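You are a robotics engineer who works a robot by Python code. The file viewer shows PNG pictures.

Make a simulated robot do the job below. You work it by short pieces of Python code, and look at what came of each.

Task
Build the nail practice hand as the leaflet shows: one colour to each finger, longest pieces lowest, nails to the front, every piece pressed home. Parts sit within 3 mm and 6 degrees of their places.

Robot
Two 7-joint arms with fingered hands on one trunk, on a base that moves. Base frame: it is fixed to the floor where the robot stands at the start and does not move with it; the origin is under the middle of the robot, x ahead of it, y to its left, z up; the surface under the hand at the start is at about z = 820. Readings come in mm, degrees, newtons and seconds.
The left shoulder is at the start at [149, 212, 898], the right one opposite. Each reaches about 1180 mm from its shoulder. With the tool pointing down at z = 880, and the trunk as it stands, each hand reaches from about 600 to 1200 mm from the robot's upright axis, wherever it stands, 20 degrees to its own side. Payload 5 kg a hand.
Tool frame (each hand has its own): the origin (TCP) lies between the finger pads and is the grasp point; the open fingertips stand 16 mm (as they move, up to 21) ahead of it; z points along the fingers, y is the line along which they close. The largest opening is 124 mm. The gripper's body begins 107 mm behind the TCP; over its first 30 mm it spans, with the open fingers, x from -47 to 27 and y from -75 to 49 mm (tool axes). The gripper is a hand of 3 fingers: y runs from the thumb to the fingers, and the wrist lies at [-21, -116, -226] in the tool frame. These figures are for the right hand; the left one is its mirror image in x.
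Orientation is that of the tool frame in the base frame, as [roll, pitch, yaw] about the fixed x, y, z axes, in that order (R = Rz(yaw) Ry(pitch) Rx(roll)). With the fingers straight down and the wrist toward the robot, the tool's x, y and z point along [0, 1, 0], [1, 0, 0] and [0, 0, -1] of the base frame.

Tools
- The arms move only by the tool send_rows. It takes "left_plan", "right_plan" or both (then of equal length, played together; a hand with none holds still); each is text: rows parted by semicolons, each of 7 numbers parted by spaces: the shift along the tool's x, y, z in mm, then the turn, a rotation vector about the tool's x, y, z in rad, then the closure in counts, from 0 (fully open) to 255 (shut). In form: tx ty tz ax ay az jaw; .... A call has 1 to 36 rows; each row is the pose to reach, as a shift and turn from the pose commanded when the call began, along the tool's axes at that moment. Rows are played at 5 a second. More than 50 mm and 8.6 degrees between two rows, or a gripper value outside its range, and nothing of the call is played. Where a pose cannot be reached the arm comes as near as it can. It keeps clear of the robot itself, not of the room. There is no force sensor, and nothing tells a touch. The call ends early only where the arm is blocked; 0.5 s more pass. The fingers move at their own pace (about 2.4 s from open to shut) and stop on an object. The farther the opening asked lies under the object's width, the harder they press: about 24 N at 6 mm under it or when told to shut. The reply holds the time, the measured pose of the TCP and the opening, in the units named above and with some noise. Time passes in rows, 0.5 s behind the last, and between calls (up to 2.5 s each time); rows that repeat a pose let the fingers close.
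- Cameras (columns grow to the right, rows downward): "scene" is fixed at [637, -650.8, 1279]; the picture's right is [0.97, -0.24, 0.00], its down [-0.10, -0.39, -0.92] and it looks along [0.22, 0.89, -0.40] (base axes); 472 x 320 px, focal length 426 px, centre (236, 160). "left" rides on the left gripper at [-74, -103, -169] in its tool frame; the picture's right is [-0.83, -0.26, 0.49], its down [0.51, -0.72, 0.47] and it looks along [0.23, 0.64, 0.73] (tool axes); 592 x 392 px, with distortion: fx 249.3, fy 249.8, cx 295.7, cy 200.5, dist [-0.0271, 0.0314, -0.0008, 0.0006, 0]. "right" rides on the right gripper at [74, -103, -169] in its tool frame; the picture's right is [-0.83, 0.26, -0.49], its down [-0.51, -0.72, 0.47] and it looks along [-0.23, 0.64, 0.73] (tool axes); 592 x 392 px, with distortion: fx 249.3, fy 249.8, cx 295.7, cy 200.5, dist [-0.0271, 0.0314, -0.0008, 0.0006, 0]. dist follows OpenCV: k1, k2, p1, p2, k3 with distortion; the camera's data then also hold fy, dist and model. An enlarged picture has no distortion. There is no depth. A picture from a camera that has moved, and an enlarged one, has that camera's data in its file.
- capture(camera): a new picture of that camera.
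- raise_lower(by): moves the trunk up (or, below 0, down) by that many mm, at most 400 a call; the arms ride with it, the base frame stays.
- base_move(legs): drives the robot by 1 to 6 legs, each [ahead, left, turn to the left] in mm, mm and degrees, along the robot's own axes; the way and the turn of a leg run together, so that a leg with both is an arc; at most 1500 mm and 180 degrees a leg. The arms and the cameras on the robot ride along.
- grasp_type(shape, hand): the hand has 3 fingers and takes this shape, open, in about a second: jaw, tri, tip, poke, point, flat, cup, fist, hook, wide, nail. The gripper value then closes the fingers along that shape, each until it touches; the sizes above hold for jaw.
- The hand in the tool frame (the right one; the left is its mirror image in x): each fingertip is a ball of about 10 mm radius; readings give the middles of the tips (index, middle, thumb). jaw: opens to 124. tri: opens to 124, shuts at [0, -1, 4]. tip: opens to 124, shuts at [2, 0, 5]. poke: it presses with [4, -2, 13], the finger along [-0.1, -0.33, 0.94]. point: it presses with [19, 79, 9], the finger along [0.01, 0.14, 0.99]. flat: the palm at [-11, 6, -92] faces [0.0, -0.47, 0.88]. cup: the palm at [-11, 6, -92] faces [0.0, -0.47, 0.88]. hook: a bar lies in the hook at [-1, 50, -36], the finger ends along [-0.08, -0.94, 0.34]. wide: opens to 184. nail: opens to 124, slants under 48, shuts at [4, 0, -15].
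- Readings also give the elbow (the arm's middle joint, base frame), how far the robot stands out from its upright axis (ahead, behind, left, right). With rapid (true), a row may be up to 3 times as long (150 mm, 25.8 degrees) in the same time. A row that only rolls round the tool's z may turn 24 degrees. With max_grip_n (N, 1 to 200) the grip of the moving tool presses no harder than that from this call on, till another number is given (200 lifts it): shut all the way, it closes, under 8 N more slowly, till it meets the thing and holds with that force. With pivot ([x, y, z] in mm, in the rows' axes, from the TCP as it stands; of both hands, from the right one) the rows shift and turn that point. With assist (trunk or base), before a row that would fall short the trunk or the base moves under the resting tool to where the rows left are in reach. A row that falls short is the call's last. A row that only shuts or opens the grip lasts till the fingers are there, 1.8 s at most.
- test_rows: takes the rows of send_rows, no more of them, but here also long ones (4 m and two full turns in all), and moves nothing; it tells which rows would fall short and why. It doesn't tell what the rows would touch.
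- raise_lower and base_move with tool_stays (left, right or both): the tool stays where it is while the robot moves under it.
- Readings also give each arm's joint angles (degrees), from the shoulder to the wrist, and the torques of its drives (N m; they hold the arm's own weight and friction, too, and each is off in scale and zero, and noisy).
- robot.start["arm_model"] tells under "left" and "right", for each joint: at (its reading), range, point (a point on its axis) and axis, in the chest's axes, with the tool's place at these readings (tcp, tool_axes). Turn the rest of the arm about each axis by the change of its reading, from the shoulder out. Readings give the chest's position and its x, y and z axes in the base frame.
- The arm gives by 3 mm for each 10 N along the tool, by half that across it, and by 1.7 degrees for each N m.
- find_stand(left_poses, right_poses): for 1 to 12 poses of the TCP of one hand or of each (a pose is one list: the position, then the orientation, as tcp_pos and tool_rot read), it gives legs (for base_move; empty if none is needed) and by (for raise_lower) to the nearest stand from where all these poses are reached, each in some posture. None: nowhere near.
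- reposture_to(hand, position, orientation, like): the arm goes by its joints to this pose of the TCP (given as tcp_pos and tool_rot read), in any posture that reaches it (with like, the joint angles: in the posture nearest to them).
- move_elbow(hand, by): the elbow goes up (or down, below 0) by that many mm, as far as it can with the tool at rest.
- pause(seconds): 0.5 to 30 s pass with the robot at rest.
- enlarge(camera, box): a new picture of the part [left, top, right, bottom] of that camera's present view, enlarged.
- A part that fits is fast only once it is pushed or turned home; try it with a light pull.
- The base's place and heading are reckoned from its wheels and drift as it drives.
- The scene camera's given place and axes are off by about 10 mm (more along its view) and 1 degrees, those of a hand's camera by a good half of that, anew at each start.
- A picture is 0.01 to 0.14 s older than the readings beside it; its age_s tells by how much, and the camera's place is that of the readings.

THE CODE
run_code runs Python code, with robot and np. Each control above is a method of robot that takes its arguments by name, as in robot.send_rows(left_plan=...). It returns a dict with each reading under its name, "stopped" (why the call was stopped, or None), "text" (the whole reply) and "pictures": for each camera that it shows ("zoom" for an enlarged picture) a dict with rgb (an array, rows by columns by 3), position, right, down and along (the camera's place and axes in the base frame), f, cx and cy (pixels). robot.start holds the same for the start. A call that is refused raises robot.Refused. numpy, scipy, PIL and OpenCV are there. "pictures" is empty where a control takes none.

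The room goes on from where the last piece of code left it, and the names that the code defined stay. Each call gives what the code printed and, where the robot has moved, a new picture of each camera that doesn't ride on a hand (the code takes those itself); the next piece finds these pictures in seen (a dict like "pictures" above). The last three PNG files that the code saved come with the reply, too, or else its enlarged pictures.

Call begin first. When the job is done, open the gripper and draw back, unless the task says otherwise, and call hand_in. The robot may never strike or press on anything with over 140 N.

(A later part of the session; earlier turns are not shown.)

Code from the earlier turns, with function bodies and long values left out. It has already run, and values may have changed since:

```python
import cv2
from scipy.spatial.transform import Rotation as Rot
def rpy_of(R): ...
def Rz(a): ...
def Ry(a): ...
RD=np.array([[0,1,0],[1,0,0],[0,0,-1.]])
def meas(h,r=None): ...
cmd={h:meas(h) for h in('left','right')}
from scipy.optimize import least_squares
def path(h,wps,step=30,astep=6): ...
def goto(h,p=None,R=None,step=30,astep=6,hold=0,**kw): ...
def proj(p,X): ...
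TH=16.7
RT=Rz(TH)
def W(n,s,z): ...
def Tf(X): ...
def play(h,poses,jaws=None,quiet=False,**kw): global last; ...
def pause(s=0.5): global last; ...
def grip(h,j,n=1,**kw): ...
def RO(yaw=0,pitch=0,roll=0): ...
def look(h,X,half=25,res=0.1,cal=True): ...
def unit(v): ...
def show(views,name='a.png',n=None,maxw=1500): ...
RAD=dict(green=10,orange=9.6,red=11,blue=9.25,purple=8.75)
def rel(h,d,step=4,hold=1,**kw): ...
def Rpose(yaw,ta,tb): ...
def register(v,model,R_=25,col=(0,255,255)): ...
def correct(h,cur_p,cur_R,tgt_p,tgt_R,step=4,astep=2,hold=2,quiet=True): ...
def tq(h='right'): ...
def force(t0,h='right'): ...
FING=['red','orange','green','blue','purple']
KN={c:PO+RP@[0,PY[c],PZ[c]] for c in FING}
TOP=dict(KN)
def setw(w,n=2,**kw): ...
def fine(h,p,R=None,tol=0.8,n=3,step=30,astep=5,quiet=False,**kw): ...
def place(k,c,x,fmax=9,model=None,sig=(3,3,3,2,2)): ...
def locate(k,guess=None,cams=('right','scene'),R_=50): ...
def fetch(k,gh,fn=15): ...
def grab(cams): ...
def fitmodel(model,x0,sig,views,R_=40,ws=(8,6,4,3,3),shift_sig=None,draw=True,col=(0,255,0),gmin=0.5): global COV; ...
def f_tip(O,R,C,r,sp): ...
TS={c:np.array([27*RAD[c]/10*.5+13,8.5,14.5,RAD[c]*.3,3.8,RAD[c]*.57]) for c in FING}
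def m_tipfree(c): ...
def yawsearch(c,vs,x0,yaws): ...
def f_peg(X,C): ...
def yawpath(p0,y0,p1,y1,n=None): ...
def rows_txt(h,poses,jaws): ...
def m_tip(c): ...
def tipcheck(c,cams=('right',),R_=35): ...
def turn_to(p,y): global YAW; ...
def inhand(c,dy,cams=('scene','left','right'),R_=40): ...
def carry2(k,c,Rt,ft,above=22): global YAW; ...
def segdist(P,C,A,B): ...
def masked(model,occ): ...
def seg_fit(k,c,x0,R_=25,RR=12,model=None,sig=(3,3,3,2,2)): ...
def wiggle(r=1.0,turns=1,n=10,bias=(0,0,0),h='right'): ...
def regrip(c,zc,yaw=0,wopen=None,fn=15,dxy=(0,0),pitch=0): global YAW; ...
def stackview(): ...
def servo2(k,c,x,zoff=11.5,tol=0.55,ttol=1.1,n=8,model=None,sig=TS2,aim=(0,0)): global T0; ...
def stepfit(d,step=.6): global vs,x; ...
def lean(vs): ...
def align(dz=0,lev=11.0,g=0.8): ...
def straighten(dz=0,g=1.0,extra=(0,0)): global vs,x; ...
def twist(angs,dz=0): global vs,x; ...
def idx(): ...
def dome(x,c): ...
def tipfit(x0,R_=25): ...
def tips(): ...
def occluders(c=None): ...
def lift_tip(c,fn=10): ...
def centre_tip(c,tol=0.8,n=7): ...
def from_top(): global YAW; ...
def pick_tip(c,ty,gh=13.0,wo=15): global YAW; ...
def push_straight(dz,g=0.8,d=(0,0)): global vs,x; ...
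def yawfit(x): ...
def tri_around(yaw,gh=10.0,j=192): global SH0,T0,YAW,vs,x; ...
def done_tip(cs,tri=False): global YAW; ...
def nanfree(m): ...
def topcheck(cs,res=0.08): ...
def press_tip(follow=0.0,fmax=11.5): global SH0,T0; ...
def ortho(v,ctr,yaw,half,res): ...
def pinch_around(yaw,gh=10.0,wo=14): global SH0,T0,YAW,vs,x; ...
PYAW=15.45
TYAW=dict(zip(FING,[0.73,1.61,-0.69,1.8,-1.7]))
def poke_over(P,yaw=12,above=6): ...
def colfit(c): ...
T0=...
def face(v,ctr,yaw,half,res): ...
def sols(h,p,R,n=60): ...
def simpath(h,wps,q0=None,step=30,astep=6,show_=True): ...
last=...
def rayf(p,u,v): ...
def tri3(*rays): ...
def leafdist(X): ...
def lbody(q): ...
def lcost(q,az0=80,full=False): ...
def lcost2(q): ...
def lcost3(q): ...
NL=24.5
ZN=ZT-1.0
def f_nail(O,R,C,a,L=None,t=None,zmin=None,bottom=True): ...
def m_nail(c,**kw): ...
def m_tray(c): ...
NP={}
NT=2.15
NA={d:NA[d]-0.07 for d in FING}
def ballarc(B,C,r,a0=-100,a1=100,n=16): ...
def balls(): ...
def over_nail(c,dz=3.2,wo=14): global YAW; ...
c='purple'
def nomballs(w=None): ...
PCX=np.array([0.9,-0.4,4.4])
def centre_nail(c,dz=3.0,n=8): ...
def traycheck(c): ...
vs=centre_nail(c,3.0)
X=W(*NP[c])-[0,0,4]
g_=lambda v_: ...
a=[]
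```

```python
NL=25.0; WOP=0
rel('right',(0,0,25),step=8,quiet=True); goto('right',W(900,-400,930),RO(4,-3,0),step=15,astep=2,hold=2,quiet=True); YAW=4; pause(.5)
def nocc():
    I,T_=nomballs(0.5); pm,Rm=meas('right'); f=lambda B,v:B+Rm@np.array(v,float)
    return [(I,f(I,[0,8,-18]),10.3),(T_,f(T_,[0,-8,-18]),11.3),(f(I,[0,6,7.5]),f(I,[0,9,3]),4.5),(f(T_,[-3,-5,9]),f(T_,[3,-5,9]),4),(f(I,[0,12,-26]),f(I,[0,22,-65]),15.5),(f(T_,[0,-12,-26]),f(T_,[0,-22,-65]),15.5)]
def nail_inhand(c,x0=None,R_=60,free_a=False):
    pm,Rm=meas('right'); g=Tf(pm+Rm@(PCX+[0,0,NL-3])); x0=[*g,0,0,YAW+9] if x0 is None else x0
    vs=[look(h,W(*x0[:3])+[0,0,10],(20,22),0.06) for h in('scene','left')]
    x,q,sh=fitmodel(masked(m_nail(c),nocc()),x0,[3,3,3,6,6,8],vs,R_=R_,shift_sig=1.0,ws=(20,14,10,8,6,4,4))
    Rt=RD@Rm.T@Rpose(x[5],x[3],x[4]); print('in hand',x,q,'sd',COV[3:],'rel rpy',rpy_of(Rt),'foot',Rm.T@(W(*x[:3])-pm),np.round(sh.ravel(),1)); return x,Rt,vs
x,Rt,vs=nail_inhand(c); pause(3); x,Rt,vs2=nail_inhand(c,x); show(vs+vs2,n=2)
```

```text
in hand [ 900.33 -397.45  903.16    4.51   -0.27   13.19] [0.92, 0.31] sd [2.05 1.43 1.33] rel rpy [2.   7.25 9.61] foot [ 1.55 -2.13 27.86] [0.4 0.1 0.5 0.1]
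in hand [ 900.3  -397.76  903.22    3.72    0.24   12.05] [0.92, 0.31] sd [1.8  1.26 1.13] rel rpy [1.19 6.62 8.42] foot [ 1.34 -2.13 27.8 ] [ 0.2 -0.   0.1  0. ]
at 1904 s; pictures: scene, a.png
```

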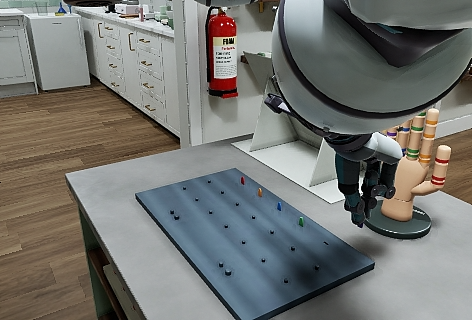

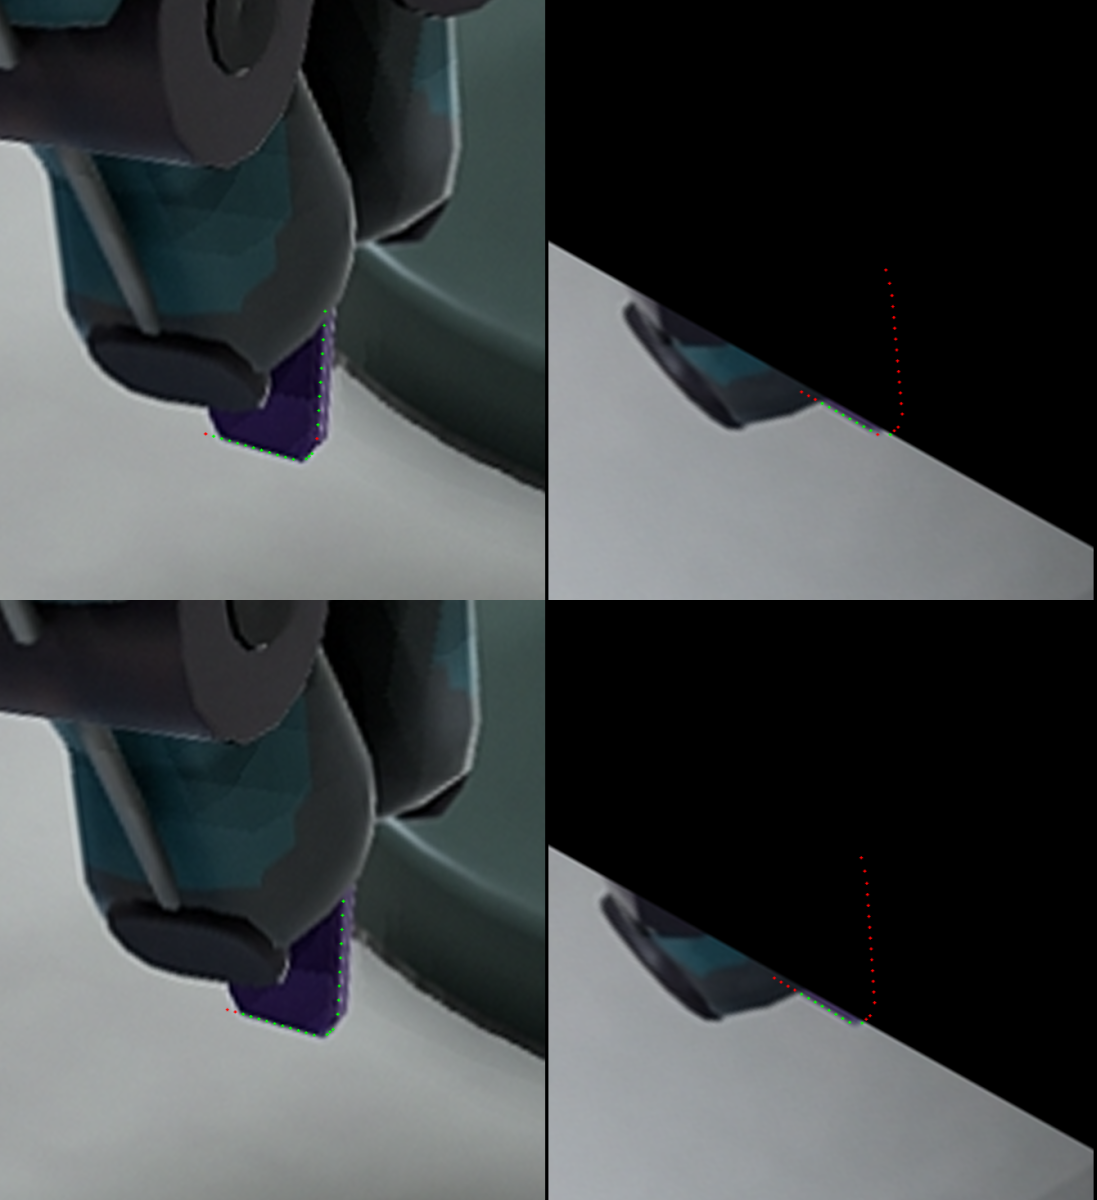

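```python
def tipR(c): return Rz(TH+PYAW+TYAW[c])
def tipO(c): return TOP[c]+[0,0,0.78]
def slot(c): return tipO(c)+tipR(c)@[TS[c][3]+TS[c][4]/2,0,TS[c][2]]
def others(c):
    return [(KN[d]-[0,0,10],tipO(d)+[0,0,TS[d][2]-RAD[d]*.55],RAD[d]+.5) for d in FING if d!=c]+[(tipO(d)+tipR(d)@[-2.2,0,10],tipO(d)+tipR(d)@[-2.2,0,TS[d][0]-7.5],RAD[d]-1) for d in FING if d!=c]
def tipmask(m,c):
    "hide what lies behind or inside the tip c"
    O=tipO(c);R=tipR(c);H,hd,hl,w,t,sw=TS[c];r=RAD[c];z0=H-hd
    def f(x,C,j):
        P,N,V=m(x,C,j); p=(P-O)@R; d=R.T@(C-O)-p; d/=np.linalg.norm(d,axis=1)[:,None]; Q=p[:,None]+d[:,None]*np.arange(0,40,.7)[None,:,None]
        e=-0.5; rho=np.hypot(Q[...,0],Q[...,1]); ins=((Q[...,2]<=z0)&(rho<r-e))|((rho/(r-e))**4+(np.maximum(Q[...,2]-z0,0)/(hd-e))**2<1)
        ins&=(Q[...,2]<hl-e)|(Q[...,0]<w-0.6); return P,N,V&~ins.any(1)
    return f
def f_nail(O,R,C,a,L=None,t=None,zmin=None,bottom=True):
    L=L or NL; te=(t or NT)/2-0.15; c=R.T@(C-O); P=[];N=[]
    V=[(a,CHZ),(a,L-10.3),(.78*a,L-5.2),(.42*a,L-1.1),(0,L)]; E=[]
    for sg in(1,-1):
        for (y0,z0),(y1,z1),n in zip(V[:-1],V[1:],(12,4,3,1)): E.append((np.array([0,sg*y0,z0]),np.array([0,sg*y1,z1]),n,unit(np.array([0,sg*(z1-z0),y0-y1]))))
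    if bottom: E.append((np.array([0,-a+CHY+.2,0]),np.array([0,a-CHY-.2,0]),12,np.array([0,0,-1.])))
    for A,B,n,m in E:
        for u in (np.arange(n)+.5)/n:
            p=A+(B-A)*u; p[0]=te*np.sign(c[0])*(-1 if m@(c-p)>0 else 1); nn=unit(np.cross(B-A,p-c)); P.append(p); N.append(nn*np.sign(nn@m))
    if bottom:
        sg=np.sign(c[1])
        for u in(-.5,0,.5): p=np.array([u*te,sg*(a-CHY*.7),.1]); nn=unit(np.cross([1.,0,0],p-c)); P.append(p); N.append(nn*np.sign(nn@[0,sg*.01,-1]))
    P=O+np.array(P)@R.T; vis=np.ones(len(P),bool) if zmin is None else P[:,2]>zmin
    return P,np.array(N)@R.T,vis
CHZ=1.3; CHY=0.9
def nviews(c,x0,RR=20,res=0.06):
    vs=[];qs=[]; lo=tipO(c)[2]-4; hi=max(x0[2]+28,lo+45); O=W(*x0[:3]); R=Rpose(x0[5],x0[3],x0[4])
    occ=others(c)+nocc()+[(O+R@[0,y,1],O+R@[0,y,18],2.6) for y in(-3.5,0,3.5)]
    for h in('scene','left'):
        v=look(h,np.r_[tipO(c)[:2],(lo+hi)/2],(22,(hi-lo)/2+2),res); v['cx']+=SHN[h][0]/res; v['cy']+=SHN[h][1]/res; v['res']=res
        m=masked(m_tip(c),occ); xt=[*Tf(tipO(c)),0,0,PYAW+TYAW[c]]
        q,s=register(v,lambda C:m(xt,C,0),RR if h=='scene' else 75); s=s*10*res
        if h=='scene': SHN[h]=SHN[h]+s
        else: SHN['l']=s
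        vs.append(v); qs.append(q)
    return vs,qs
SHN={'scene':np.zeros(2),'left':np.zeros(2)}
def rel_slot(c,x):
    R=tipR(c); return R.T@(W(*x[:3])-slot(c)), np.degrees(Rot.from_matrix(R.T@Rpose(x[5],x[3],x[4])).as_rotvec())
def nail_fit(c,x0,R_=35,sig=(3,3,3,4,4,4),RR=20):
    vs,qs=nviews(c,x0,RR)
    x,q,sh=fitmodel(tipmask(masked(m_nail(c),nocc()+others(c)),c),x0,sig,vs,R_=R_,ws=(14,10,8,6,4,4))
    o,a=rel_slot(c,x); print('nail-slot',o,'rot',a,'sd',COV,'q',qs,q,'sh',SHN['scene'],SHN['l']); return x,vs,q,qs
def nail_over(c,Rt,ft,above):
    global YAW
    R=tipR(c)@Rt.T@RD; t=slot(c)+[0,0,above]+tipR(c)@[1.5,0,0]-R@ft; zs=max(1122,t[2]+10); p0=meas('right')[0]
    play('right',path('right',[(np.r_[p0[:2],1000],None),(W(930,-380,zs),R),(np.r_[t[:2],zs],R)],step=20,astep=3),quiet=True); YAW=rpy_of(RT.T@R@RD)[2]
    fine('right',np.r_[t[:2],zs],R,tol=1.5,n=2,quiet=True)
    goto('right',cmd['right'][0]+[0,0,t[2]-zs],R,step=6,hold=2,quiet=True); pause(.5)
    pm,Rm=meas('right'); return [*Tf(pm+Rm@ft),0,0,PYAW+TYAW[c]]
pm,Rm=meas('right'); ft=Rm.T@(W(*x[:3])-pm); Rt=Rot.from_euler('xyz',[0,5,9],degrees=True).as_matrix()
x0=nail_over(c,Rt,ft,above=22)
x,vs,q,qs=nail_fit(c,x0,R_=70,sig=(4,4,4,6,6,8)); show(vs)
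```

```text
nail-slot [ 2.68 -1.53 23.69] rot [ 1.5   0.68 -0.99] sd [0.03 0.06 0.03 0.38 0.59 0.62] q [0.64, 0.66] [0.93, 0.83] sh [-0.02  0.07] [0.75 1.44]
at 1912 s; pictures: scene, a.png
```

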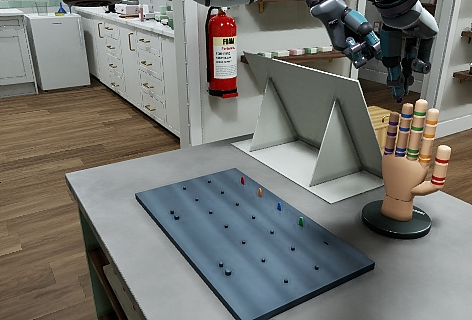

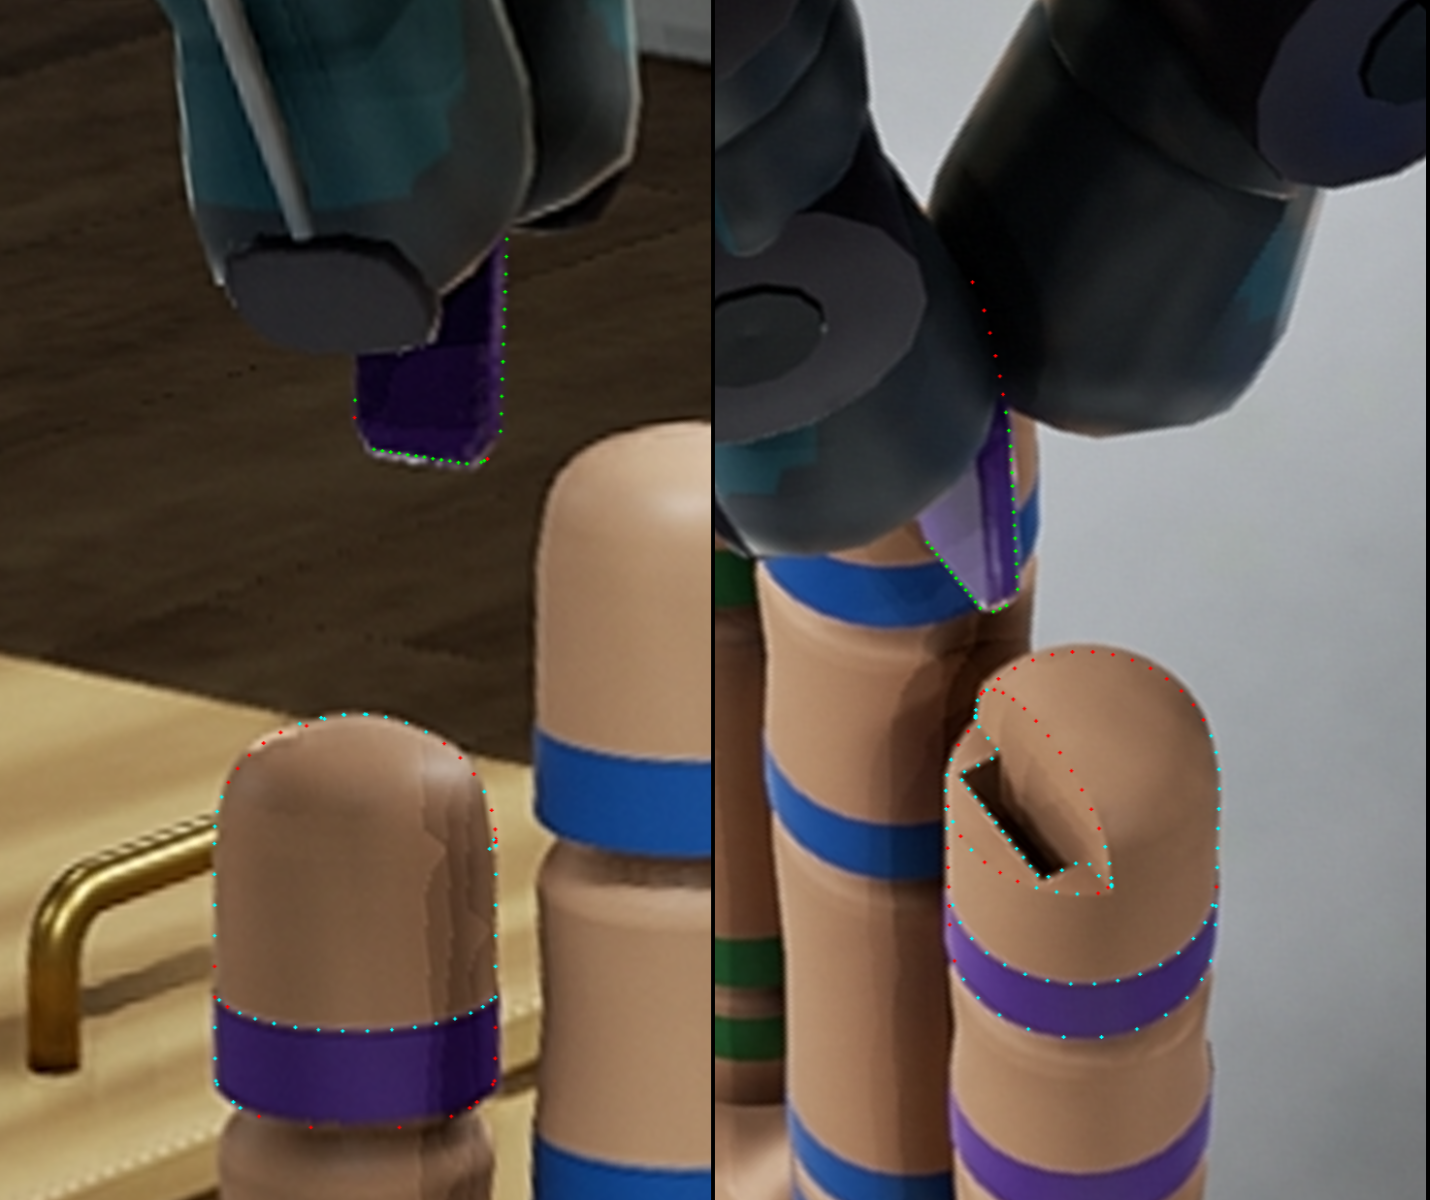

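```python
def nail_move(c,x,o,rot=None,g=1.0,step=2):
    "send the nail's foot to o (slot axes); rot in degrees"
    cur=W(*x[:3]); tgt=slot(c)+tipR(c)@np.array(o,float); e=tgt-cur; m=np.linalg.norm(e[:2]); e[:2]*=max(0.7,1-0.5/max(m,1e-6))*g
    Rc=Rpose(x[5],x[3],x[4]); Rg=Rc if rot is None else tipR(c)@Rot.from_rotvec(np.radians(rot)).as_matrix()
    correct('right',cur,Rc,cur+e,Rg,step=step,astep=1.5); pause(.5)
    ax=Tf(Rg[:,2]); return np.array([*Tf(tgt),np.degrees(np.arctan2(ax[0],ax[2])),np.degrees(np.arctan2(ax[1],ax[2])),x[5] if rot is None else PYAW+TYAW[c]+rot[2]])
def nail_servo(c,x,n=7):
    o0=np.array([0.6,0,TS[c][0]-TS[c][2]+2.5]); r0=np.array([0,4.,0])
    for it in range(n):
        o,a=rel_slot(c,x); fixrot=np.abs(a-r0).max()>1.5 and it<4
        if not fixrot and abs(o[0]-o0[0])<0.7 and abs(o[1])<0.45 and abs(o[2]-o0[2])<1.6: return x,True
        ot=o0.copy()
        if abs(o[2]-o0[2])<1.3: ot[2]=o[2]
        x0=nail_move(c,x,ot,r0 if fixrot else None)
        x,globals()['vs'],q,qs=nail_fit(c,x0)
        if min(q)<0.35 or min(qs)<0.3: print('POOR FIT'); return x,False
    return x,False
x,ok=nail_servo(c,x); print(ok,rpy_of(RT.T@meas('right')[1]@RD)); show(vs)
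```

```text
nail-slot [ 3.04 -0.12 10.52] rot [1.44 3.76 0.12] sd [0.03 0.06 0.03 0.44 0.71 0.72] q [0.66, 0.75] [0.81, 0.71] sh [-0.04  0.06] [0.71 1.6 ]
nail-slot [ 0.75 -1.05  9.21] rot [-0.02  3.74 -0.87] sd [0.04 0.08 0.04 0.37 0.64 0.82] q [0.69, 0.77] [0.8, 0.69] sh [-0.04  0.05] [0.78 1.45]
nail-slot [ 0.69  0.44 11.41] rot [ 0.15  3.63 -0.78] sd [0.03 0.07 0.04 0.35 0.58 0.73] q [0.68, 0.77] [0.84, 0.73] sh [-0.04  0.05] [0.81 1.45]
True [-1.2  -2.    5.44]
at 1917 s; pictures: scene, a.png
```

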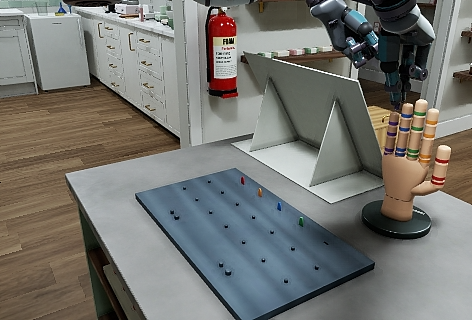

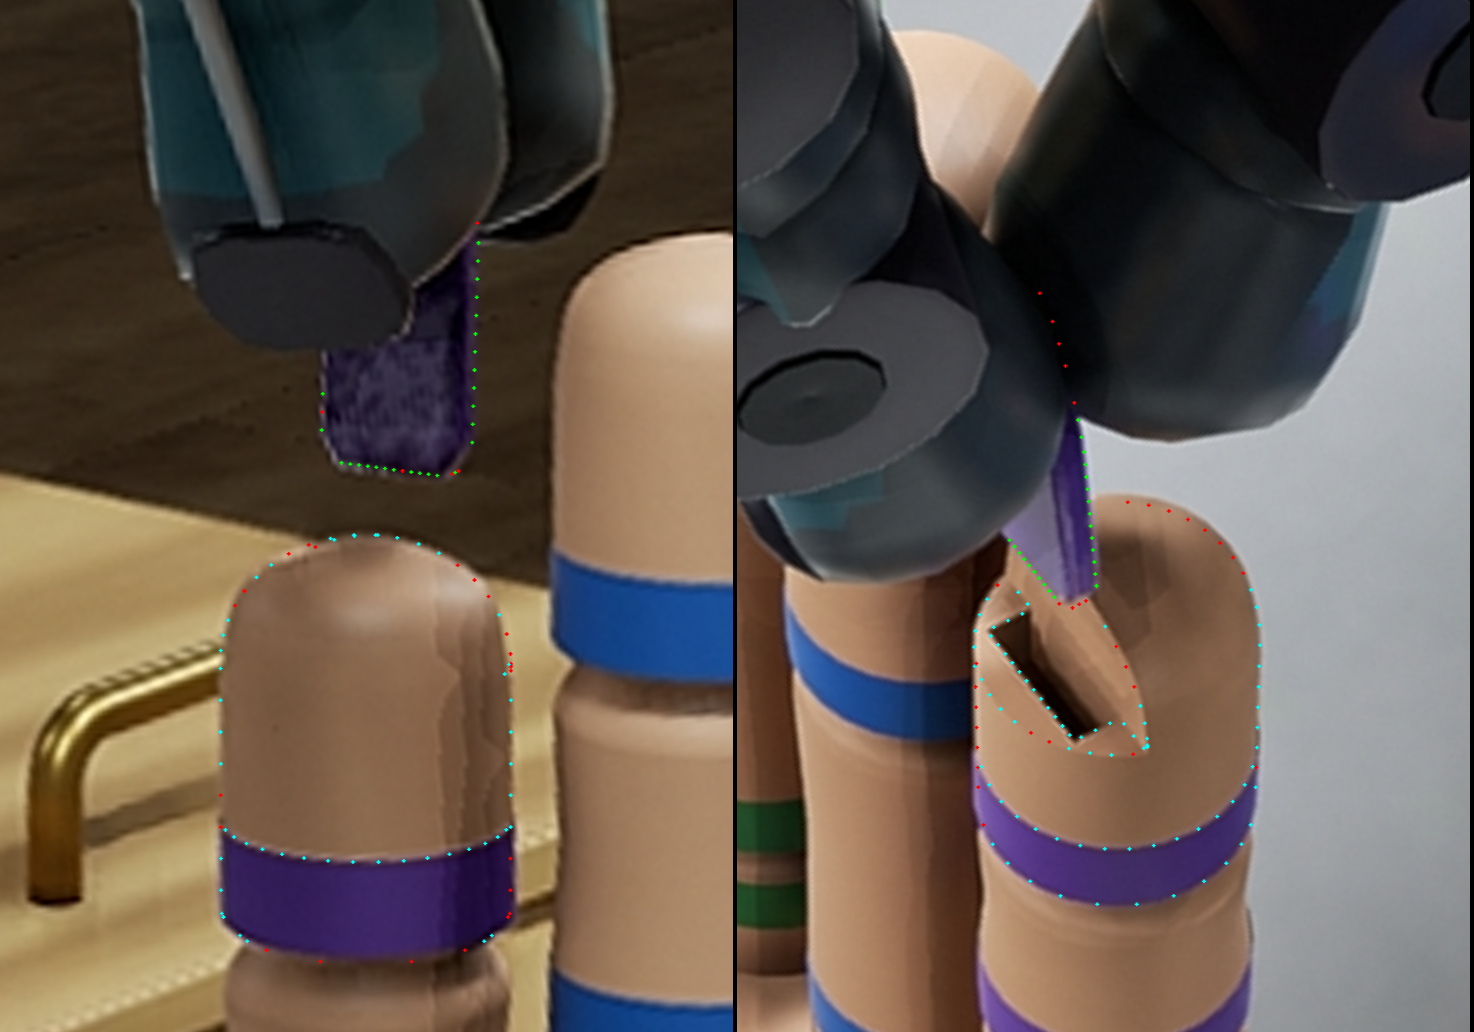

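```python
def set_ref(x,vs):
    global REF
    I,T_=nomballs(0.5); pm,Rm=meas('right'); A={'scene':T_+[0,0,3],'left':T_+[0,0,2]}
    REF=dict(x=np.array(x),B=T_,T={}); 
    for v in vs:
        u=proj(v,T_[None])[0]; cu=np.round(u).astype(int); hw=int(9/v['res']); up=int((6 if v['h']=='scene' else 9)/v['res']); dn=int((10 if v['h']=='scene' else 7)/v['res'])
        y0=max(cu[1]-up,0); x0=max(cu[0]-hw-(0 if v['h']=='scene' else int(6/v['res'])),0); T=v['rgb'][y0:cu[1]+dn,x0:cu[0]+hw]; REF['T'][v['h']]=(T,u-[x0,y0])
def grad(im):
    g=cv2.GaussianBlur(np.sqrt(im.astype('f4')),(0,0),2.0); return np.dstack([cv2.Sobel(g,-1,1,0).mean(2),cv2.Sobel(g,-1,0,1).mean(2)]).clip(-1.2,1.2)
def track(c,dguess):
    x0=REF['x'].copy(); x0[:3]+=dguess; vs,qs=nviews(c,x0); U=[];sc=[]
    for v in vs:
        T,a=REF['T'][v['h']]; u=proj(v,(REF['B']+W(*dguess))[None])[0]-a; R_=70; G=cv2.copyMakeBorder(grad(v['rgb']),300,300,300,300,cv2.BORDER_CONSTANT)
        X0,Y0=np.round(u).astype(int)+300-R_; S=cv2.matchTemplate(G[Y0:Y0+T.shape[0]+2*R_,X0:X0+T.shape[1]+2*R_],grad(T),cv2.TM_CCORR_NORMED)
        j,i=np.unravel_index(S.argmax(),S.shape); U.append(np.array([X0+i-300,Y0+j-300])+a); sc.append(round(float(S.max()),2))
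    o=least_squares(lambda d:np.concatenate([(proj(v,(REF['B']+W(*d))[None])[0]-u)*v['res'] for v,u in zip(vs,U)]),dguess)
    xf=REF['x'].copy(); xf[:3]+=o.x; fo,_=rel_slot(c,xf)
    # the nail as the left camera sees it: free to swing about the pinch
    Rn=Rpose(xf[5],xf[3],xf[4]); Pp=W(*xf[:3])+Rn[:,2]*GD
    def m(y,C,j):
        R=tipR(c)@Rot.from_rotvec(np.radians(y[:3])).as_matrix()@tipR(c).T@Rn; return f_nail(Pp-R[:,2]*(GD+y[3]),R,C,NA[c])
    y,q,sh=fitmodel(tipmask(masked(m,nocc()+others(c)),c),[0,0,0,0],[2,4,3,.4],vs[1:],R_=22,ws=(12,8,6,4,4))
    R=tipR(c)@Rot.from_rotvec(np.radians(y[:3])).as_matrix()@tipR(c).T@Rn; ac=tipR(c).T@(Pp-R[:,2]*(GD+y[3])-slot(c))
    print('free foot',fo,'res',np.round(np.abs(o.fun).max(),2),'match',sc,'| swing',y,'foot',ac,q,'reg',qs,'sh',SHN['scene'],'F',force(T0))
    return xf,fo,ac,vs,sc
GD=NL-3.2; set_ref(x,vs); T0=tq(); o,a=rel_slot(c,x)
d=Tf(tipR(c)@np.array([-0.2,-0.3,2.5-o[2]])); rel('right',d,step=1.5,quiet=True); pause(.5)
xf,fo,ac,vs,sc=track(c,d); show(vs)
```

```text
free foot [-0.54  0.28  2.12] res 0.08 match [0.82, 0.63] | swing [-1.54 -0.52  3.62 -0.12] foot [-0.32 -0.38  2.24] [0.8] reg [0.65, 0.8] sh [-0.05  0.09] F [-0.   -0.55  0.39]
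at 1919 s; pictures: scene, a.png
```

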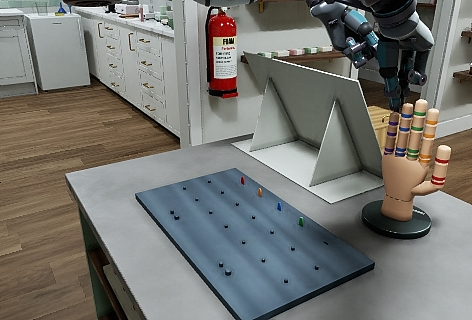

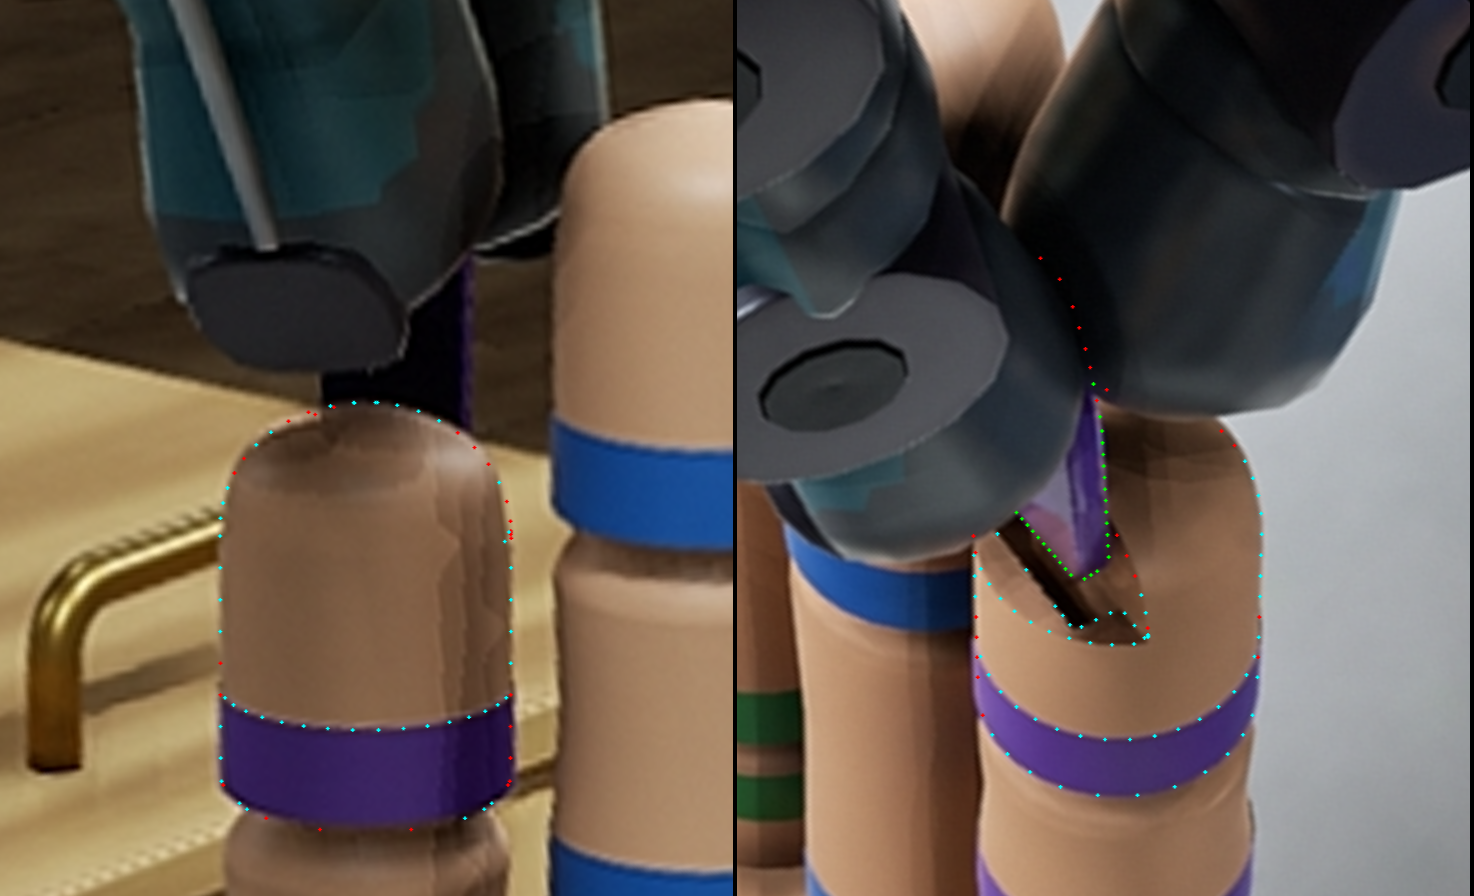

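```python
def nstep(dd,step=1.0):
    global xf,fo,ac,vs,sc
    d=Tf(tipR(c)@np.array(dd,float)); rel('right',d,step=step,quiet=True); pause(.5)
    xf,fo,ac,vs,sc=track(c,xf[:3]-REF['x'][:3]+d)
nstep([0,0,-3.8]); show([v_['rgb'] for v_ in vs])
```

```text
free foot [ 0.16 -0.34 -0.9 ] res 0.1 match [0.82, 0.59] | swing [ 0.1   0.77  2.38 -0.03] foot [-0.14 -0.37 -0.85] [0.65] reg [0.66, 0.81] sh [-0.04  0.04] F [-0.14 -0.5  -0.38]
at 1920 s; pictures: scene, a.png
```

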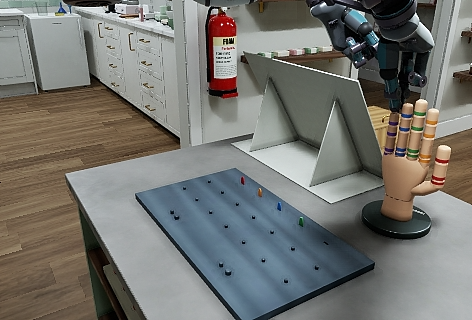

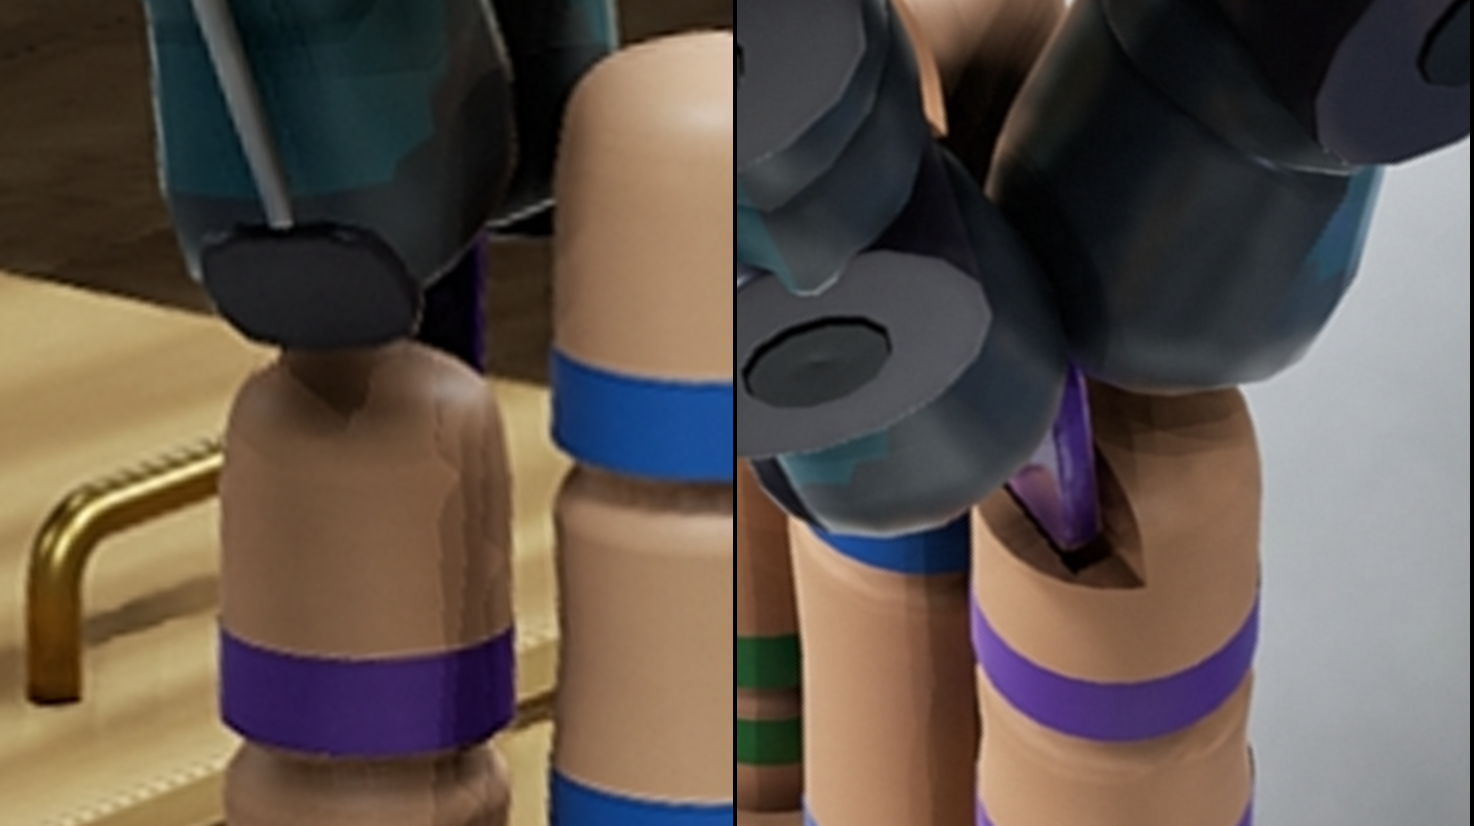

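```python
nstep([-0.2,0.3,-3.0]); a_=[v_['rgb'] for v_ in vs]; show(a_)
```

```text
free foot [-0.25  0.27 -4.64] res 0.2 match [0.72, 0.52] | swing [ 0.03  0.47  1.22 -0.03] foot [-0.43  0.25 -4.6 ] [1.0] reg [0.66, 0.81] sh [-0.07  0.05] F [-0.31 -0.24  0.48]
at 1922 s; pictures: scene, a.png
```

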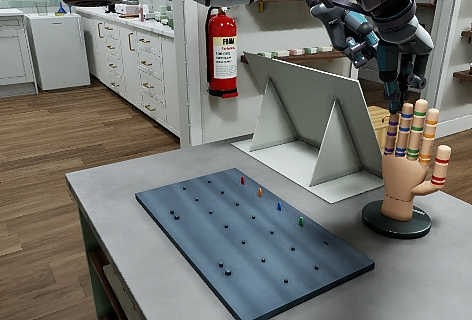

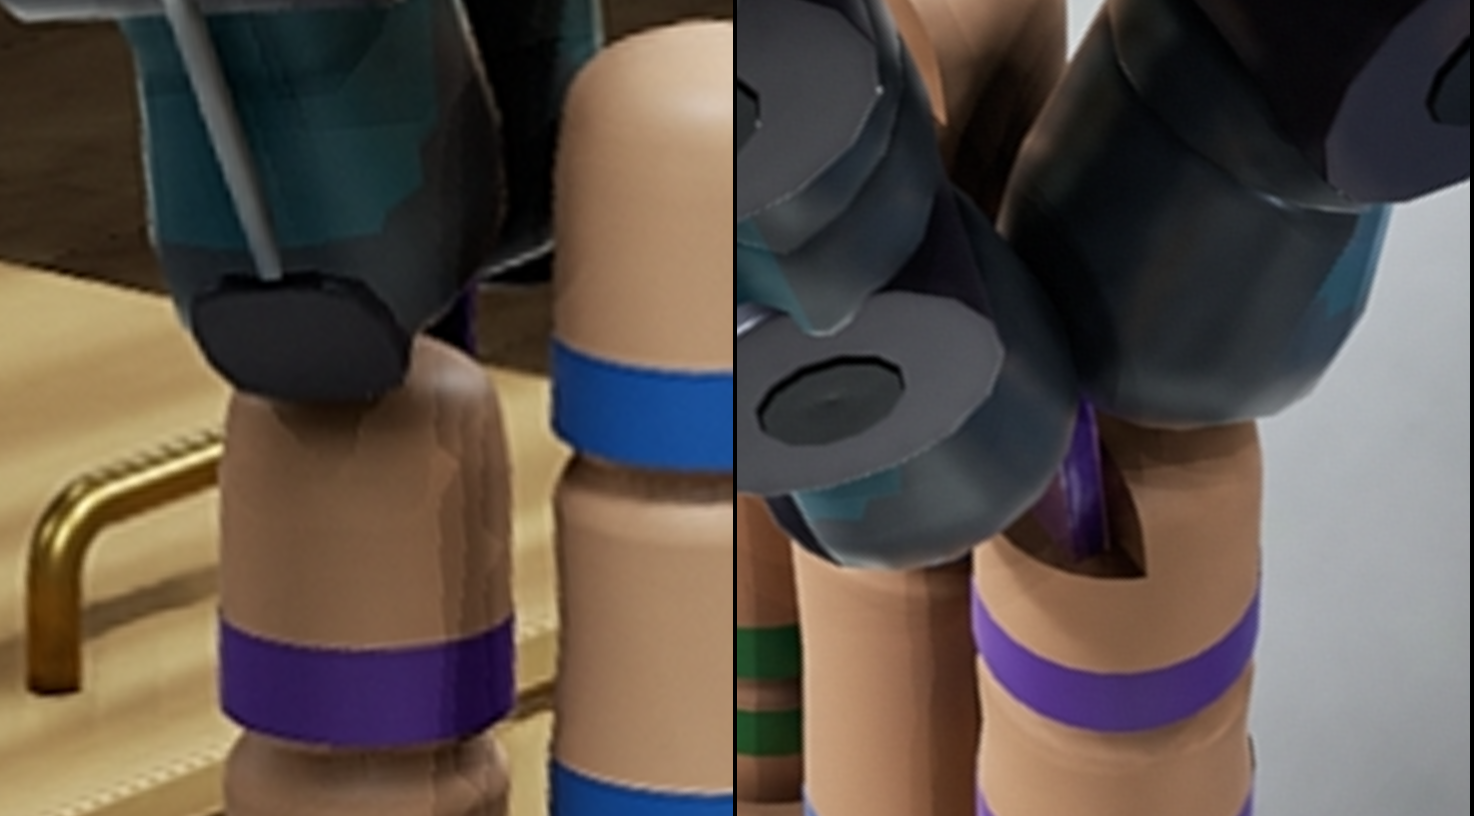

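```python
nstep([0,0,-1.0])
def let_go():
    play('right',[cmd['right']]*5,[250,246,240,233,226],quiet=True); pause(.5); print('w',last['right_grip_width'])
    rel('right',(0,0,10),step=2,quiet=True); rel('right',(0,0,25),step=8,quiet=True); pause(.5)
def seated(c,z0=-6):
    R=tipR(c); x0=[*Tf(slot(c)+[0,0,z0]),0,0,PYAW+TYAW[c]]; x,vs,q,qs=nail_fit(c,x0,R_=45,sig=(1,1,4,4,4,4))
    Rn=Rpose(x[5],x[3],x[4]); print('   top',R.T@(W(*x[:3])+Rn[:,2]*NL-slot(c))); return x,vs
let_go(); xs,vs=seated(c); show(vs)
```

```text
free foot [-0.48  0.58 -5.07] res 0.19 match [0.73, 0.52] | swing [-0.08 -0.24  1.24 -0.03] foot [-0.39  0.52 -5.04] [1.0] reg [0.66, 0.9] sh [-0.52  0.15] F [ 0.8  -0.53  1.51]
w 10.8
nail-slot [ 1.21  0.3  -4.22] rot [1.83 2.31 1.58] sd [0.15 0.25 0.07 0.47 0.75 0.76] q [0.65, 0.7] [0.57, 0.29] sh [-0.1   0.08] [1.02 1.3 ]
   top [ 2.23 -0.48 20.74]
at 1929 s; pictures: scene, a.png
```

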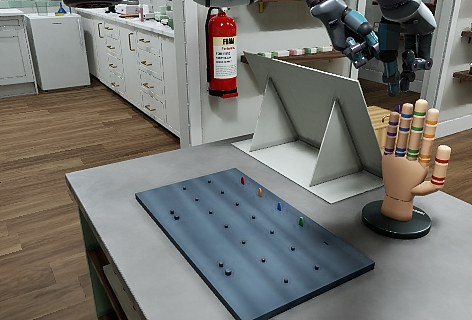

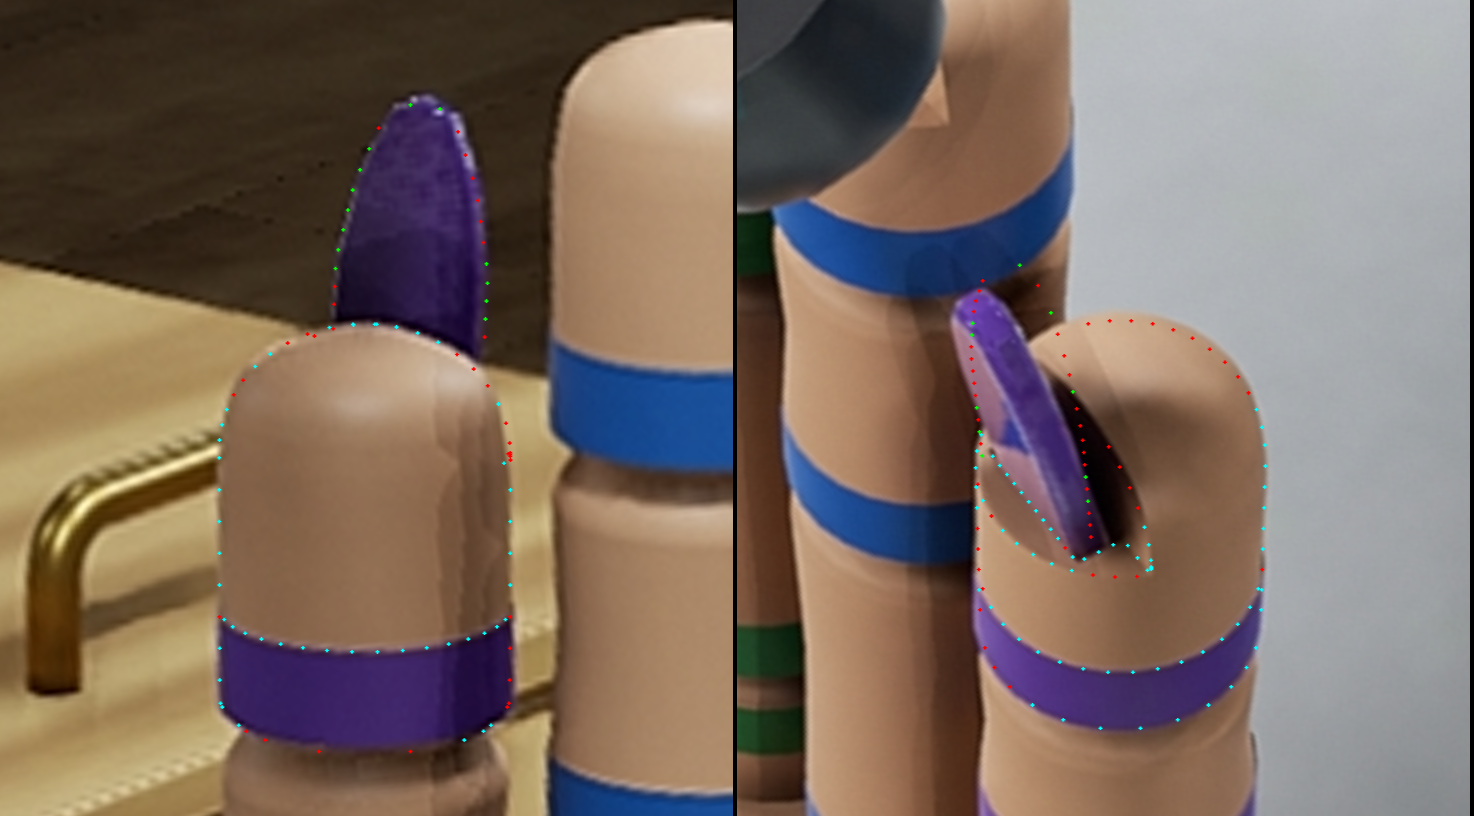

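```python
def seated(c,z0=-5,pitch=6,RR=20):
    R=tipR(c); Rn=R@Ry(pitch); ax=Tf(Rn[:,2]); x0=np.array([*Tf(slot(c)+Rn@[0,0,z0]),np.degrees(np.arctan2(ax[0],ax[2])),np.degrees(np.arctan2(ax[1],ax[2])),PYAW+TYAW[c]])
    vs,qs=nviews(c,x0,RR); best=None
    def pose(y): Rn=R@Rot.from_rotvec(np.radians(y[3:6])).as_matrix(); return slot(c)+R@[y[0],y[1],0]+Rn@[0,0,y[2]],Rn
    m=tipmask(masked(lambda y,C,j:f_nail(*pose(y),C,NA[c]),nocc()+others(c)),c)
    for p0 in(0,5,10):
        for zz in(-7,-5,-3):
            y,q,sh=fitmodel(m,[0,0,zz,0,p0,0],[.4,.5,3,4,6,3],vs,R_=0,ws=(24,16,10,6,4,4),draw=False)
            if best is None or sum(q)>best[0]: best=(sum(q),y)
    y,q,sh=fitmodel(m,best[1],[.4,.5,3,4,6,3],vs,R_=0,ws=(6,4,4)); O,Rn=pose(y); top=R.T@(O+Rn[:,2]*NL-slot(c))
    print(c,'at mouth',y[:2],'depth',-y[2],'rot',y[3:],'top',top,'q',qs,q); return y,top,vs
y,top,vs=seated(c); show(vs)
```

```text
purple at mouth [0.35 0.23] depth 3.9897791096471966 rot [ 0.39 12.69  3.4 ] top [ 4.96  0.22 20.5 ] q [0.65, 0.69] [0.87, 0.91]
at 1929 s; pictures: a.png
```

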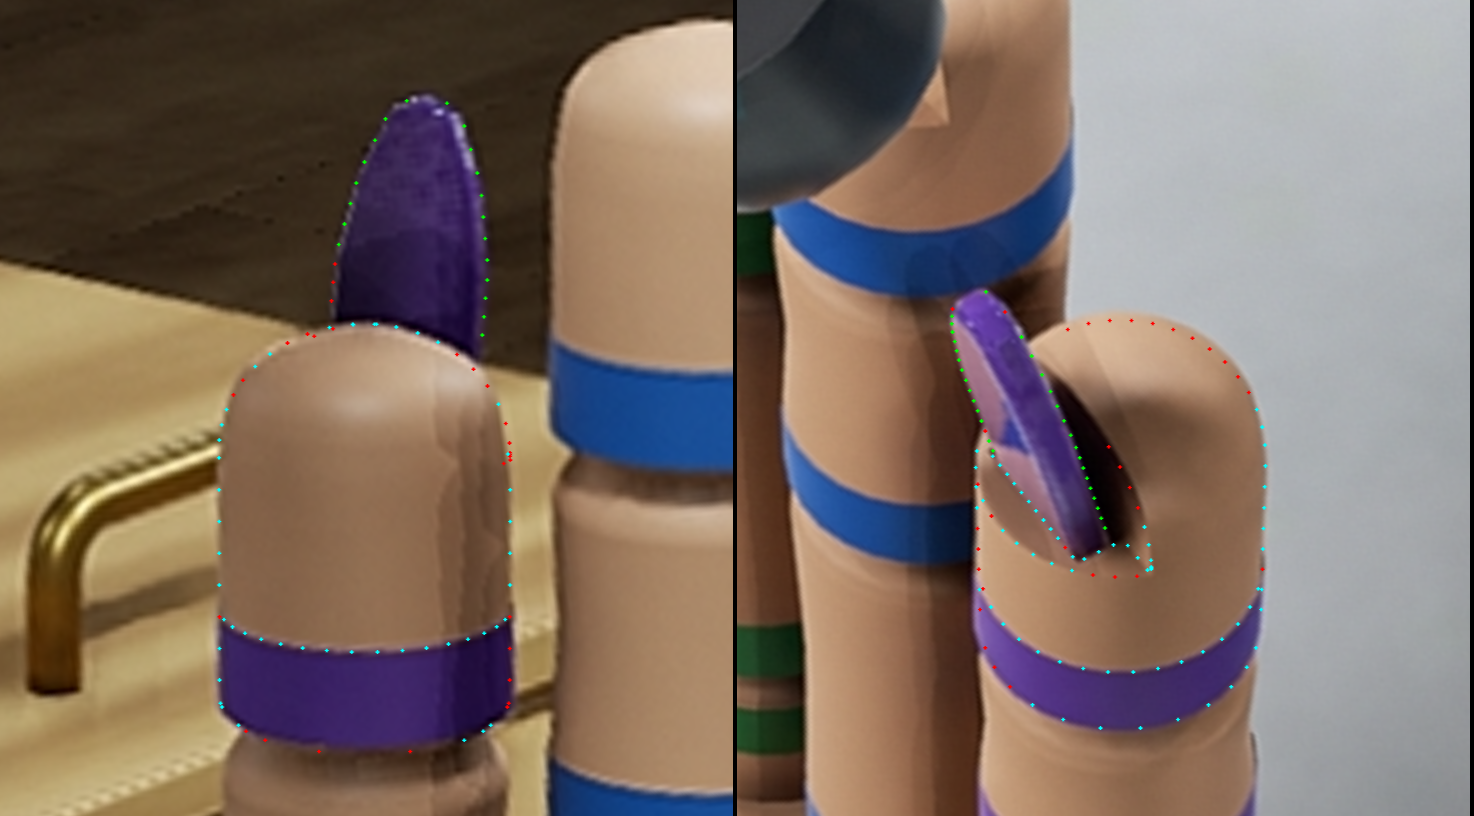

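```python
def notch():
    Rn=tipR(c).T@Rpose(REF['x'][5],REF['x'][3],REF['x'][4]); return fo+Rn[:,2]*GD+[-1.15,0,0]
def notch_to(p,g=1.0,step=1.0):
    d=np.array(p,float)-notch(); m=np.linalg.norm(d[:2]); d[:2]*=max(0.7,1-0.5/max(m,1e-6))*g; nstep(d,step); print('   notch',notch())
grip('right',255,4,max_grip_n=22); pause(.5); print(last['right_grip_width'],last['right_fingertips'])
xf[:3]+=[0,0,35]; fo=fo+[0,0,35]; T0=tq()
notch_to([2.5,0,top[2]+14],step=4); notch_to([3.0,0.2,top[2]+8.5],step=1.5); show([v_['rgb'] for v_ in vs])
```

```text
0.2 [[3.7, 4.8, 5.2], [-11.7, -4.3, -57.2], [-0.4, -10.4, 4.4]]
free foot [-0.12 -0.31 11.55] res 0.12 match [0.7, 0.19] | swing [-1.14  0.08 -2.93 -0.06] foot [-0.15 -0.67 11.62] [0.28] reg [0.61, 0.69] sh [-0.09  0.08] F [ 0.69  1.27 -0.61]
   notch [ 0.11 -0.38 33.31]
free foot [-2.06 -1.51  8.49] res 0.46 match [0.71, 0.19] | swing [-0.69  0.59  2.06 -0.1 ] foot [-2.27 -1.83  8.6 ] [0.31] reg [0.64, 0.68] sh [-0.1   0.12] F [ 2.23  1.51 -0.83]
   notch [-1.83 -1.58 30.25]
at 1938 s; pictures: scene, a.png
```

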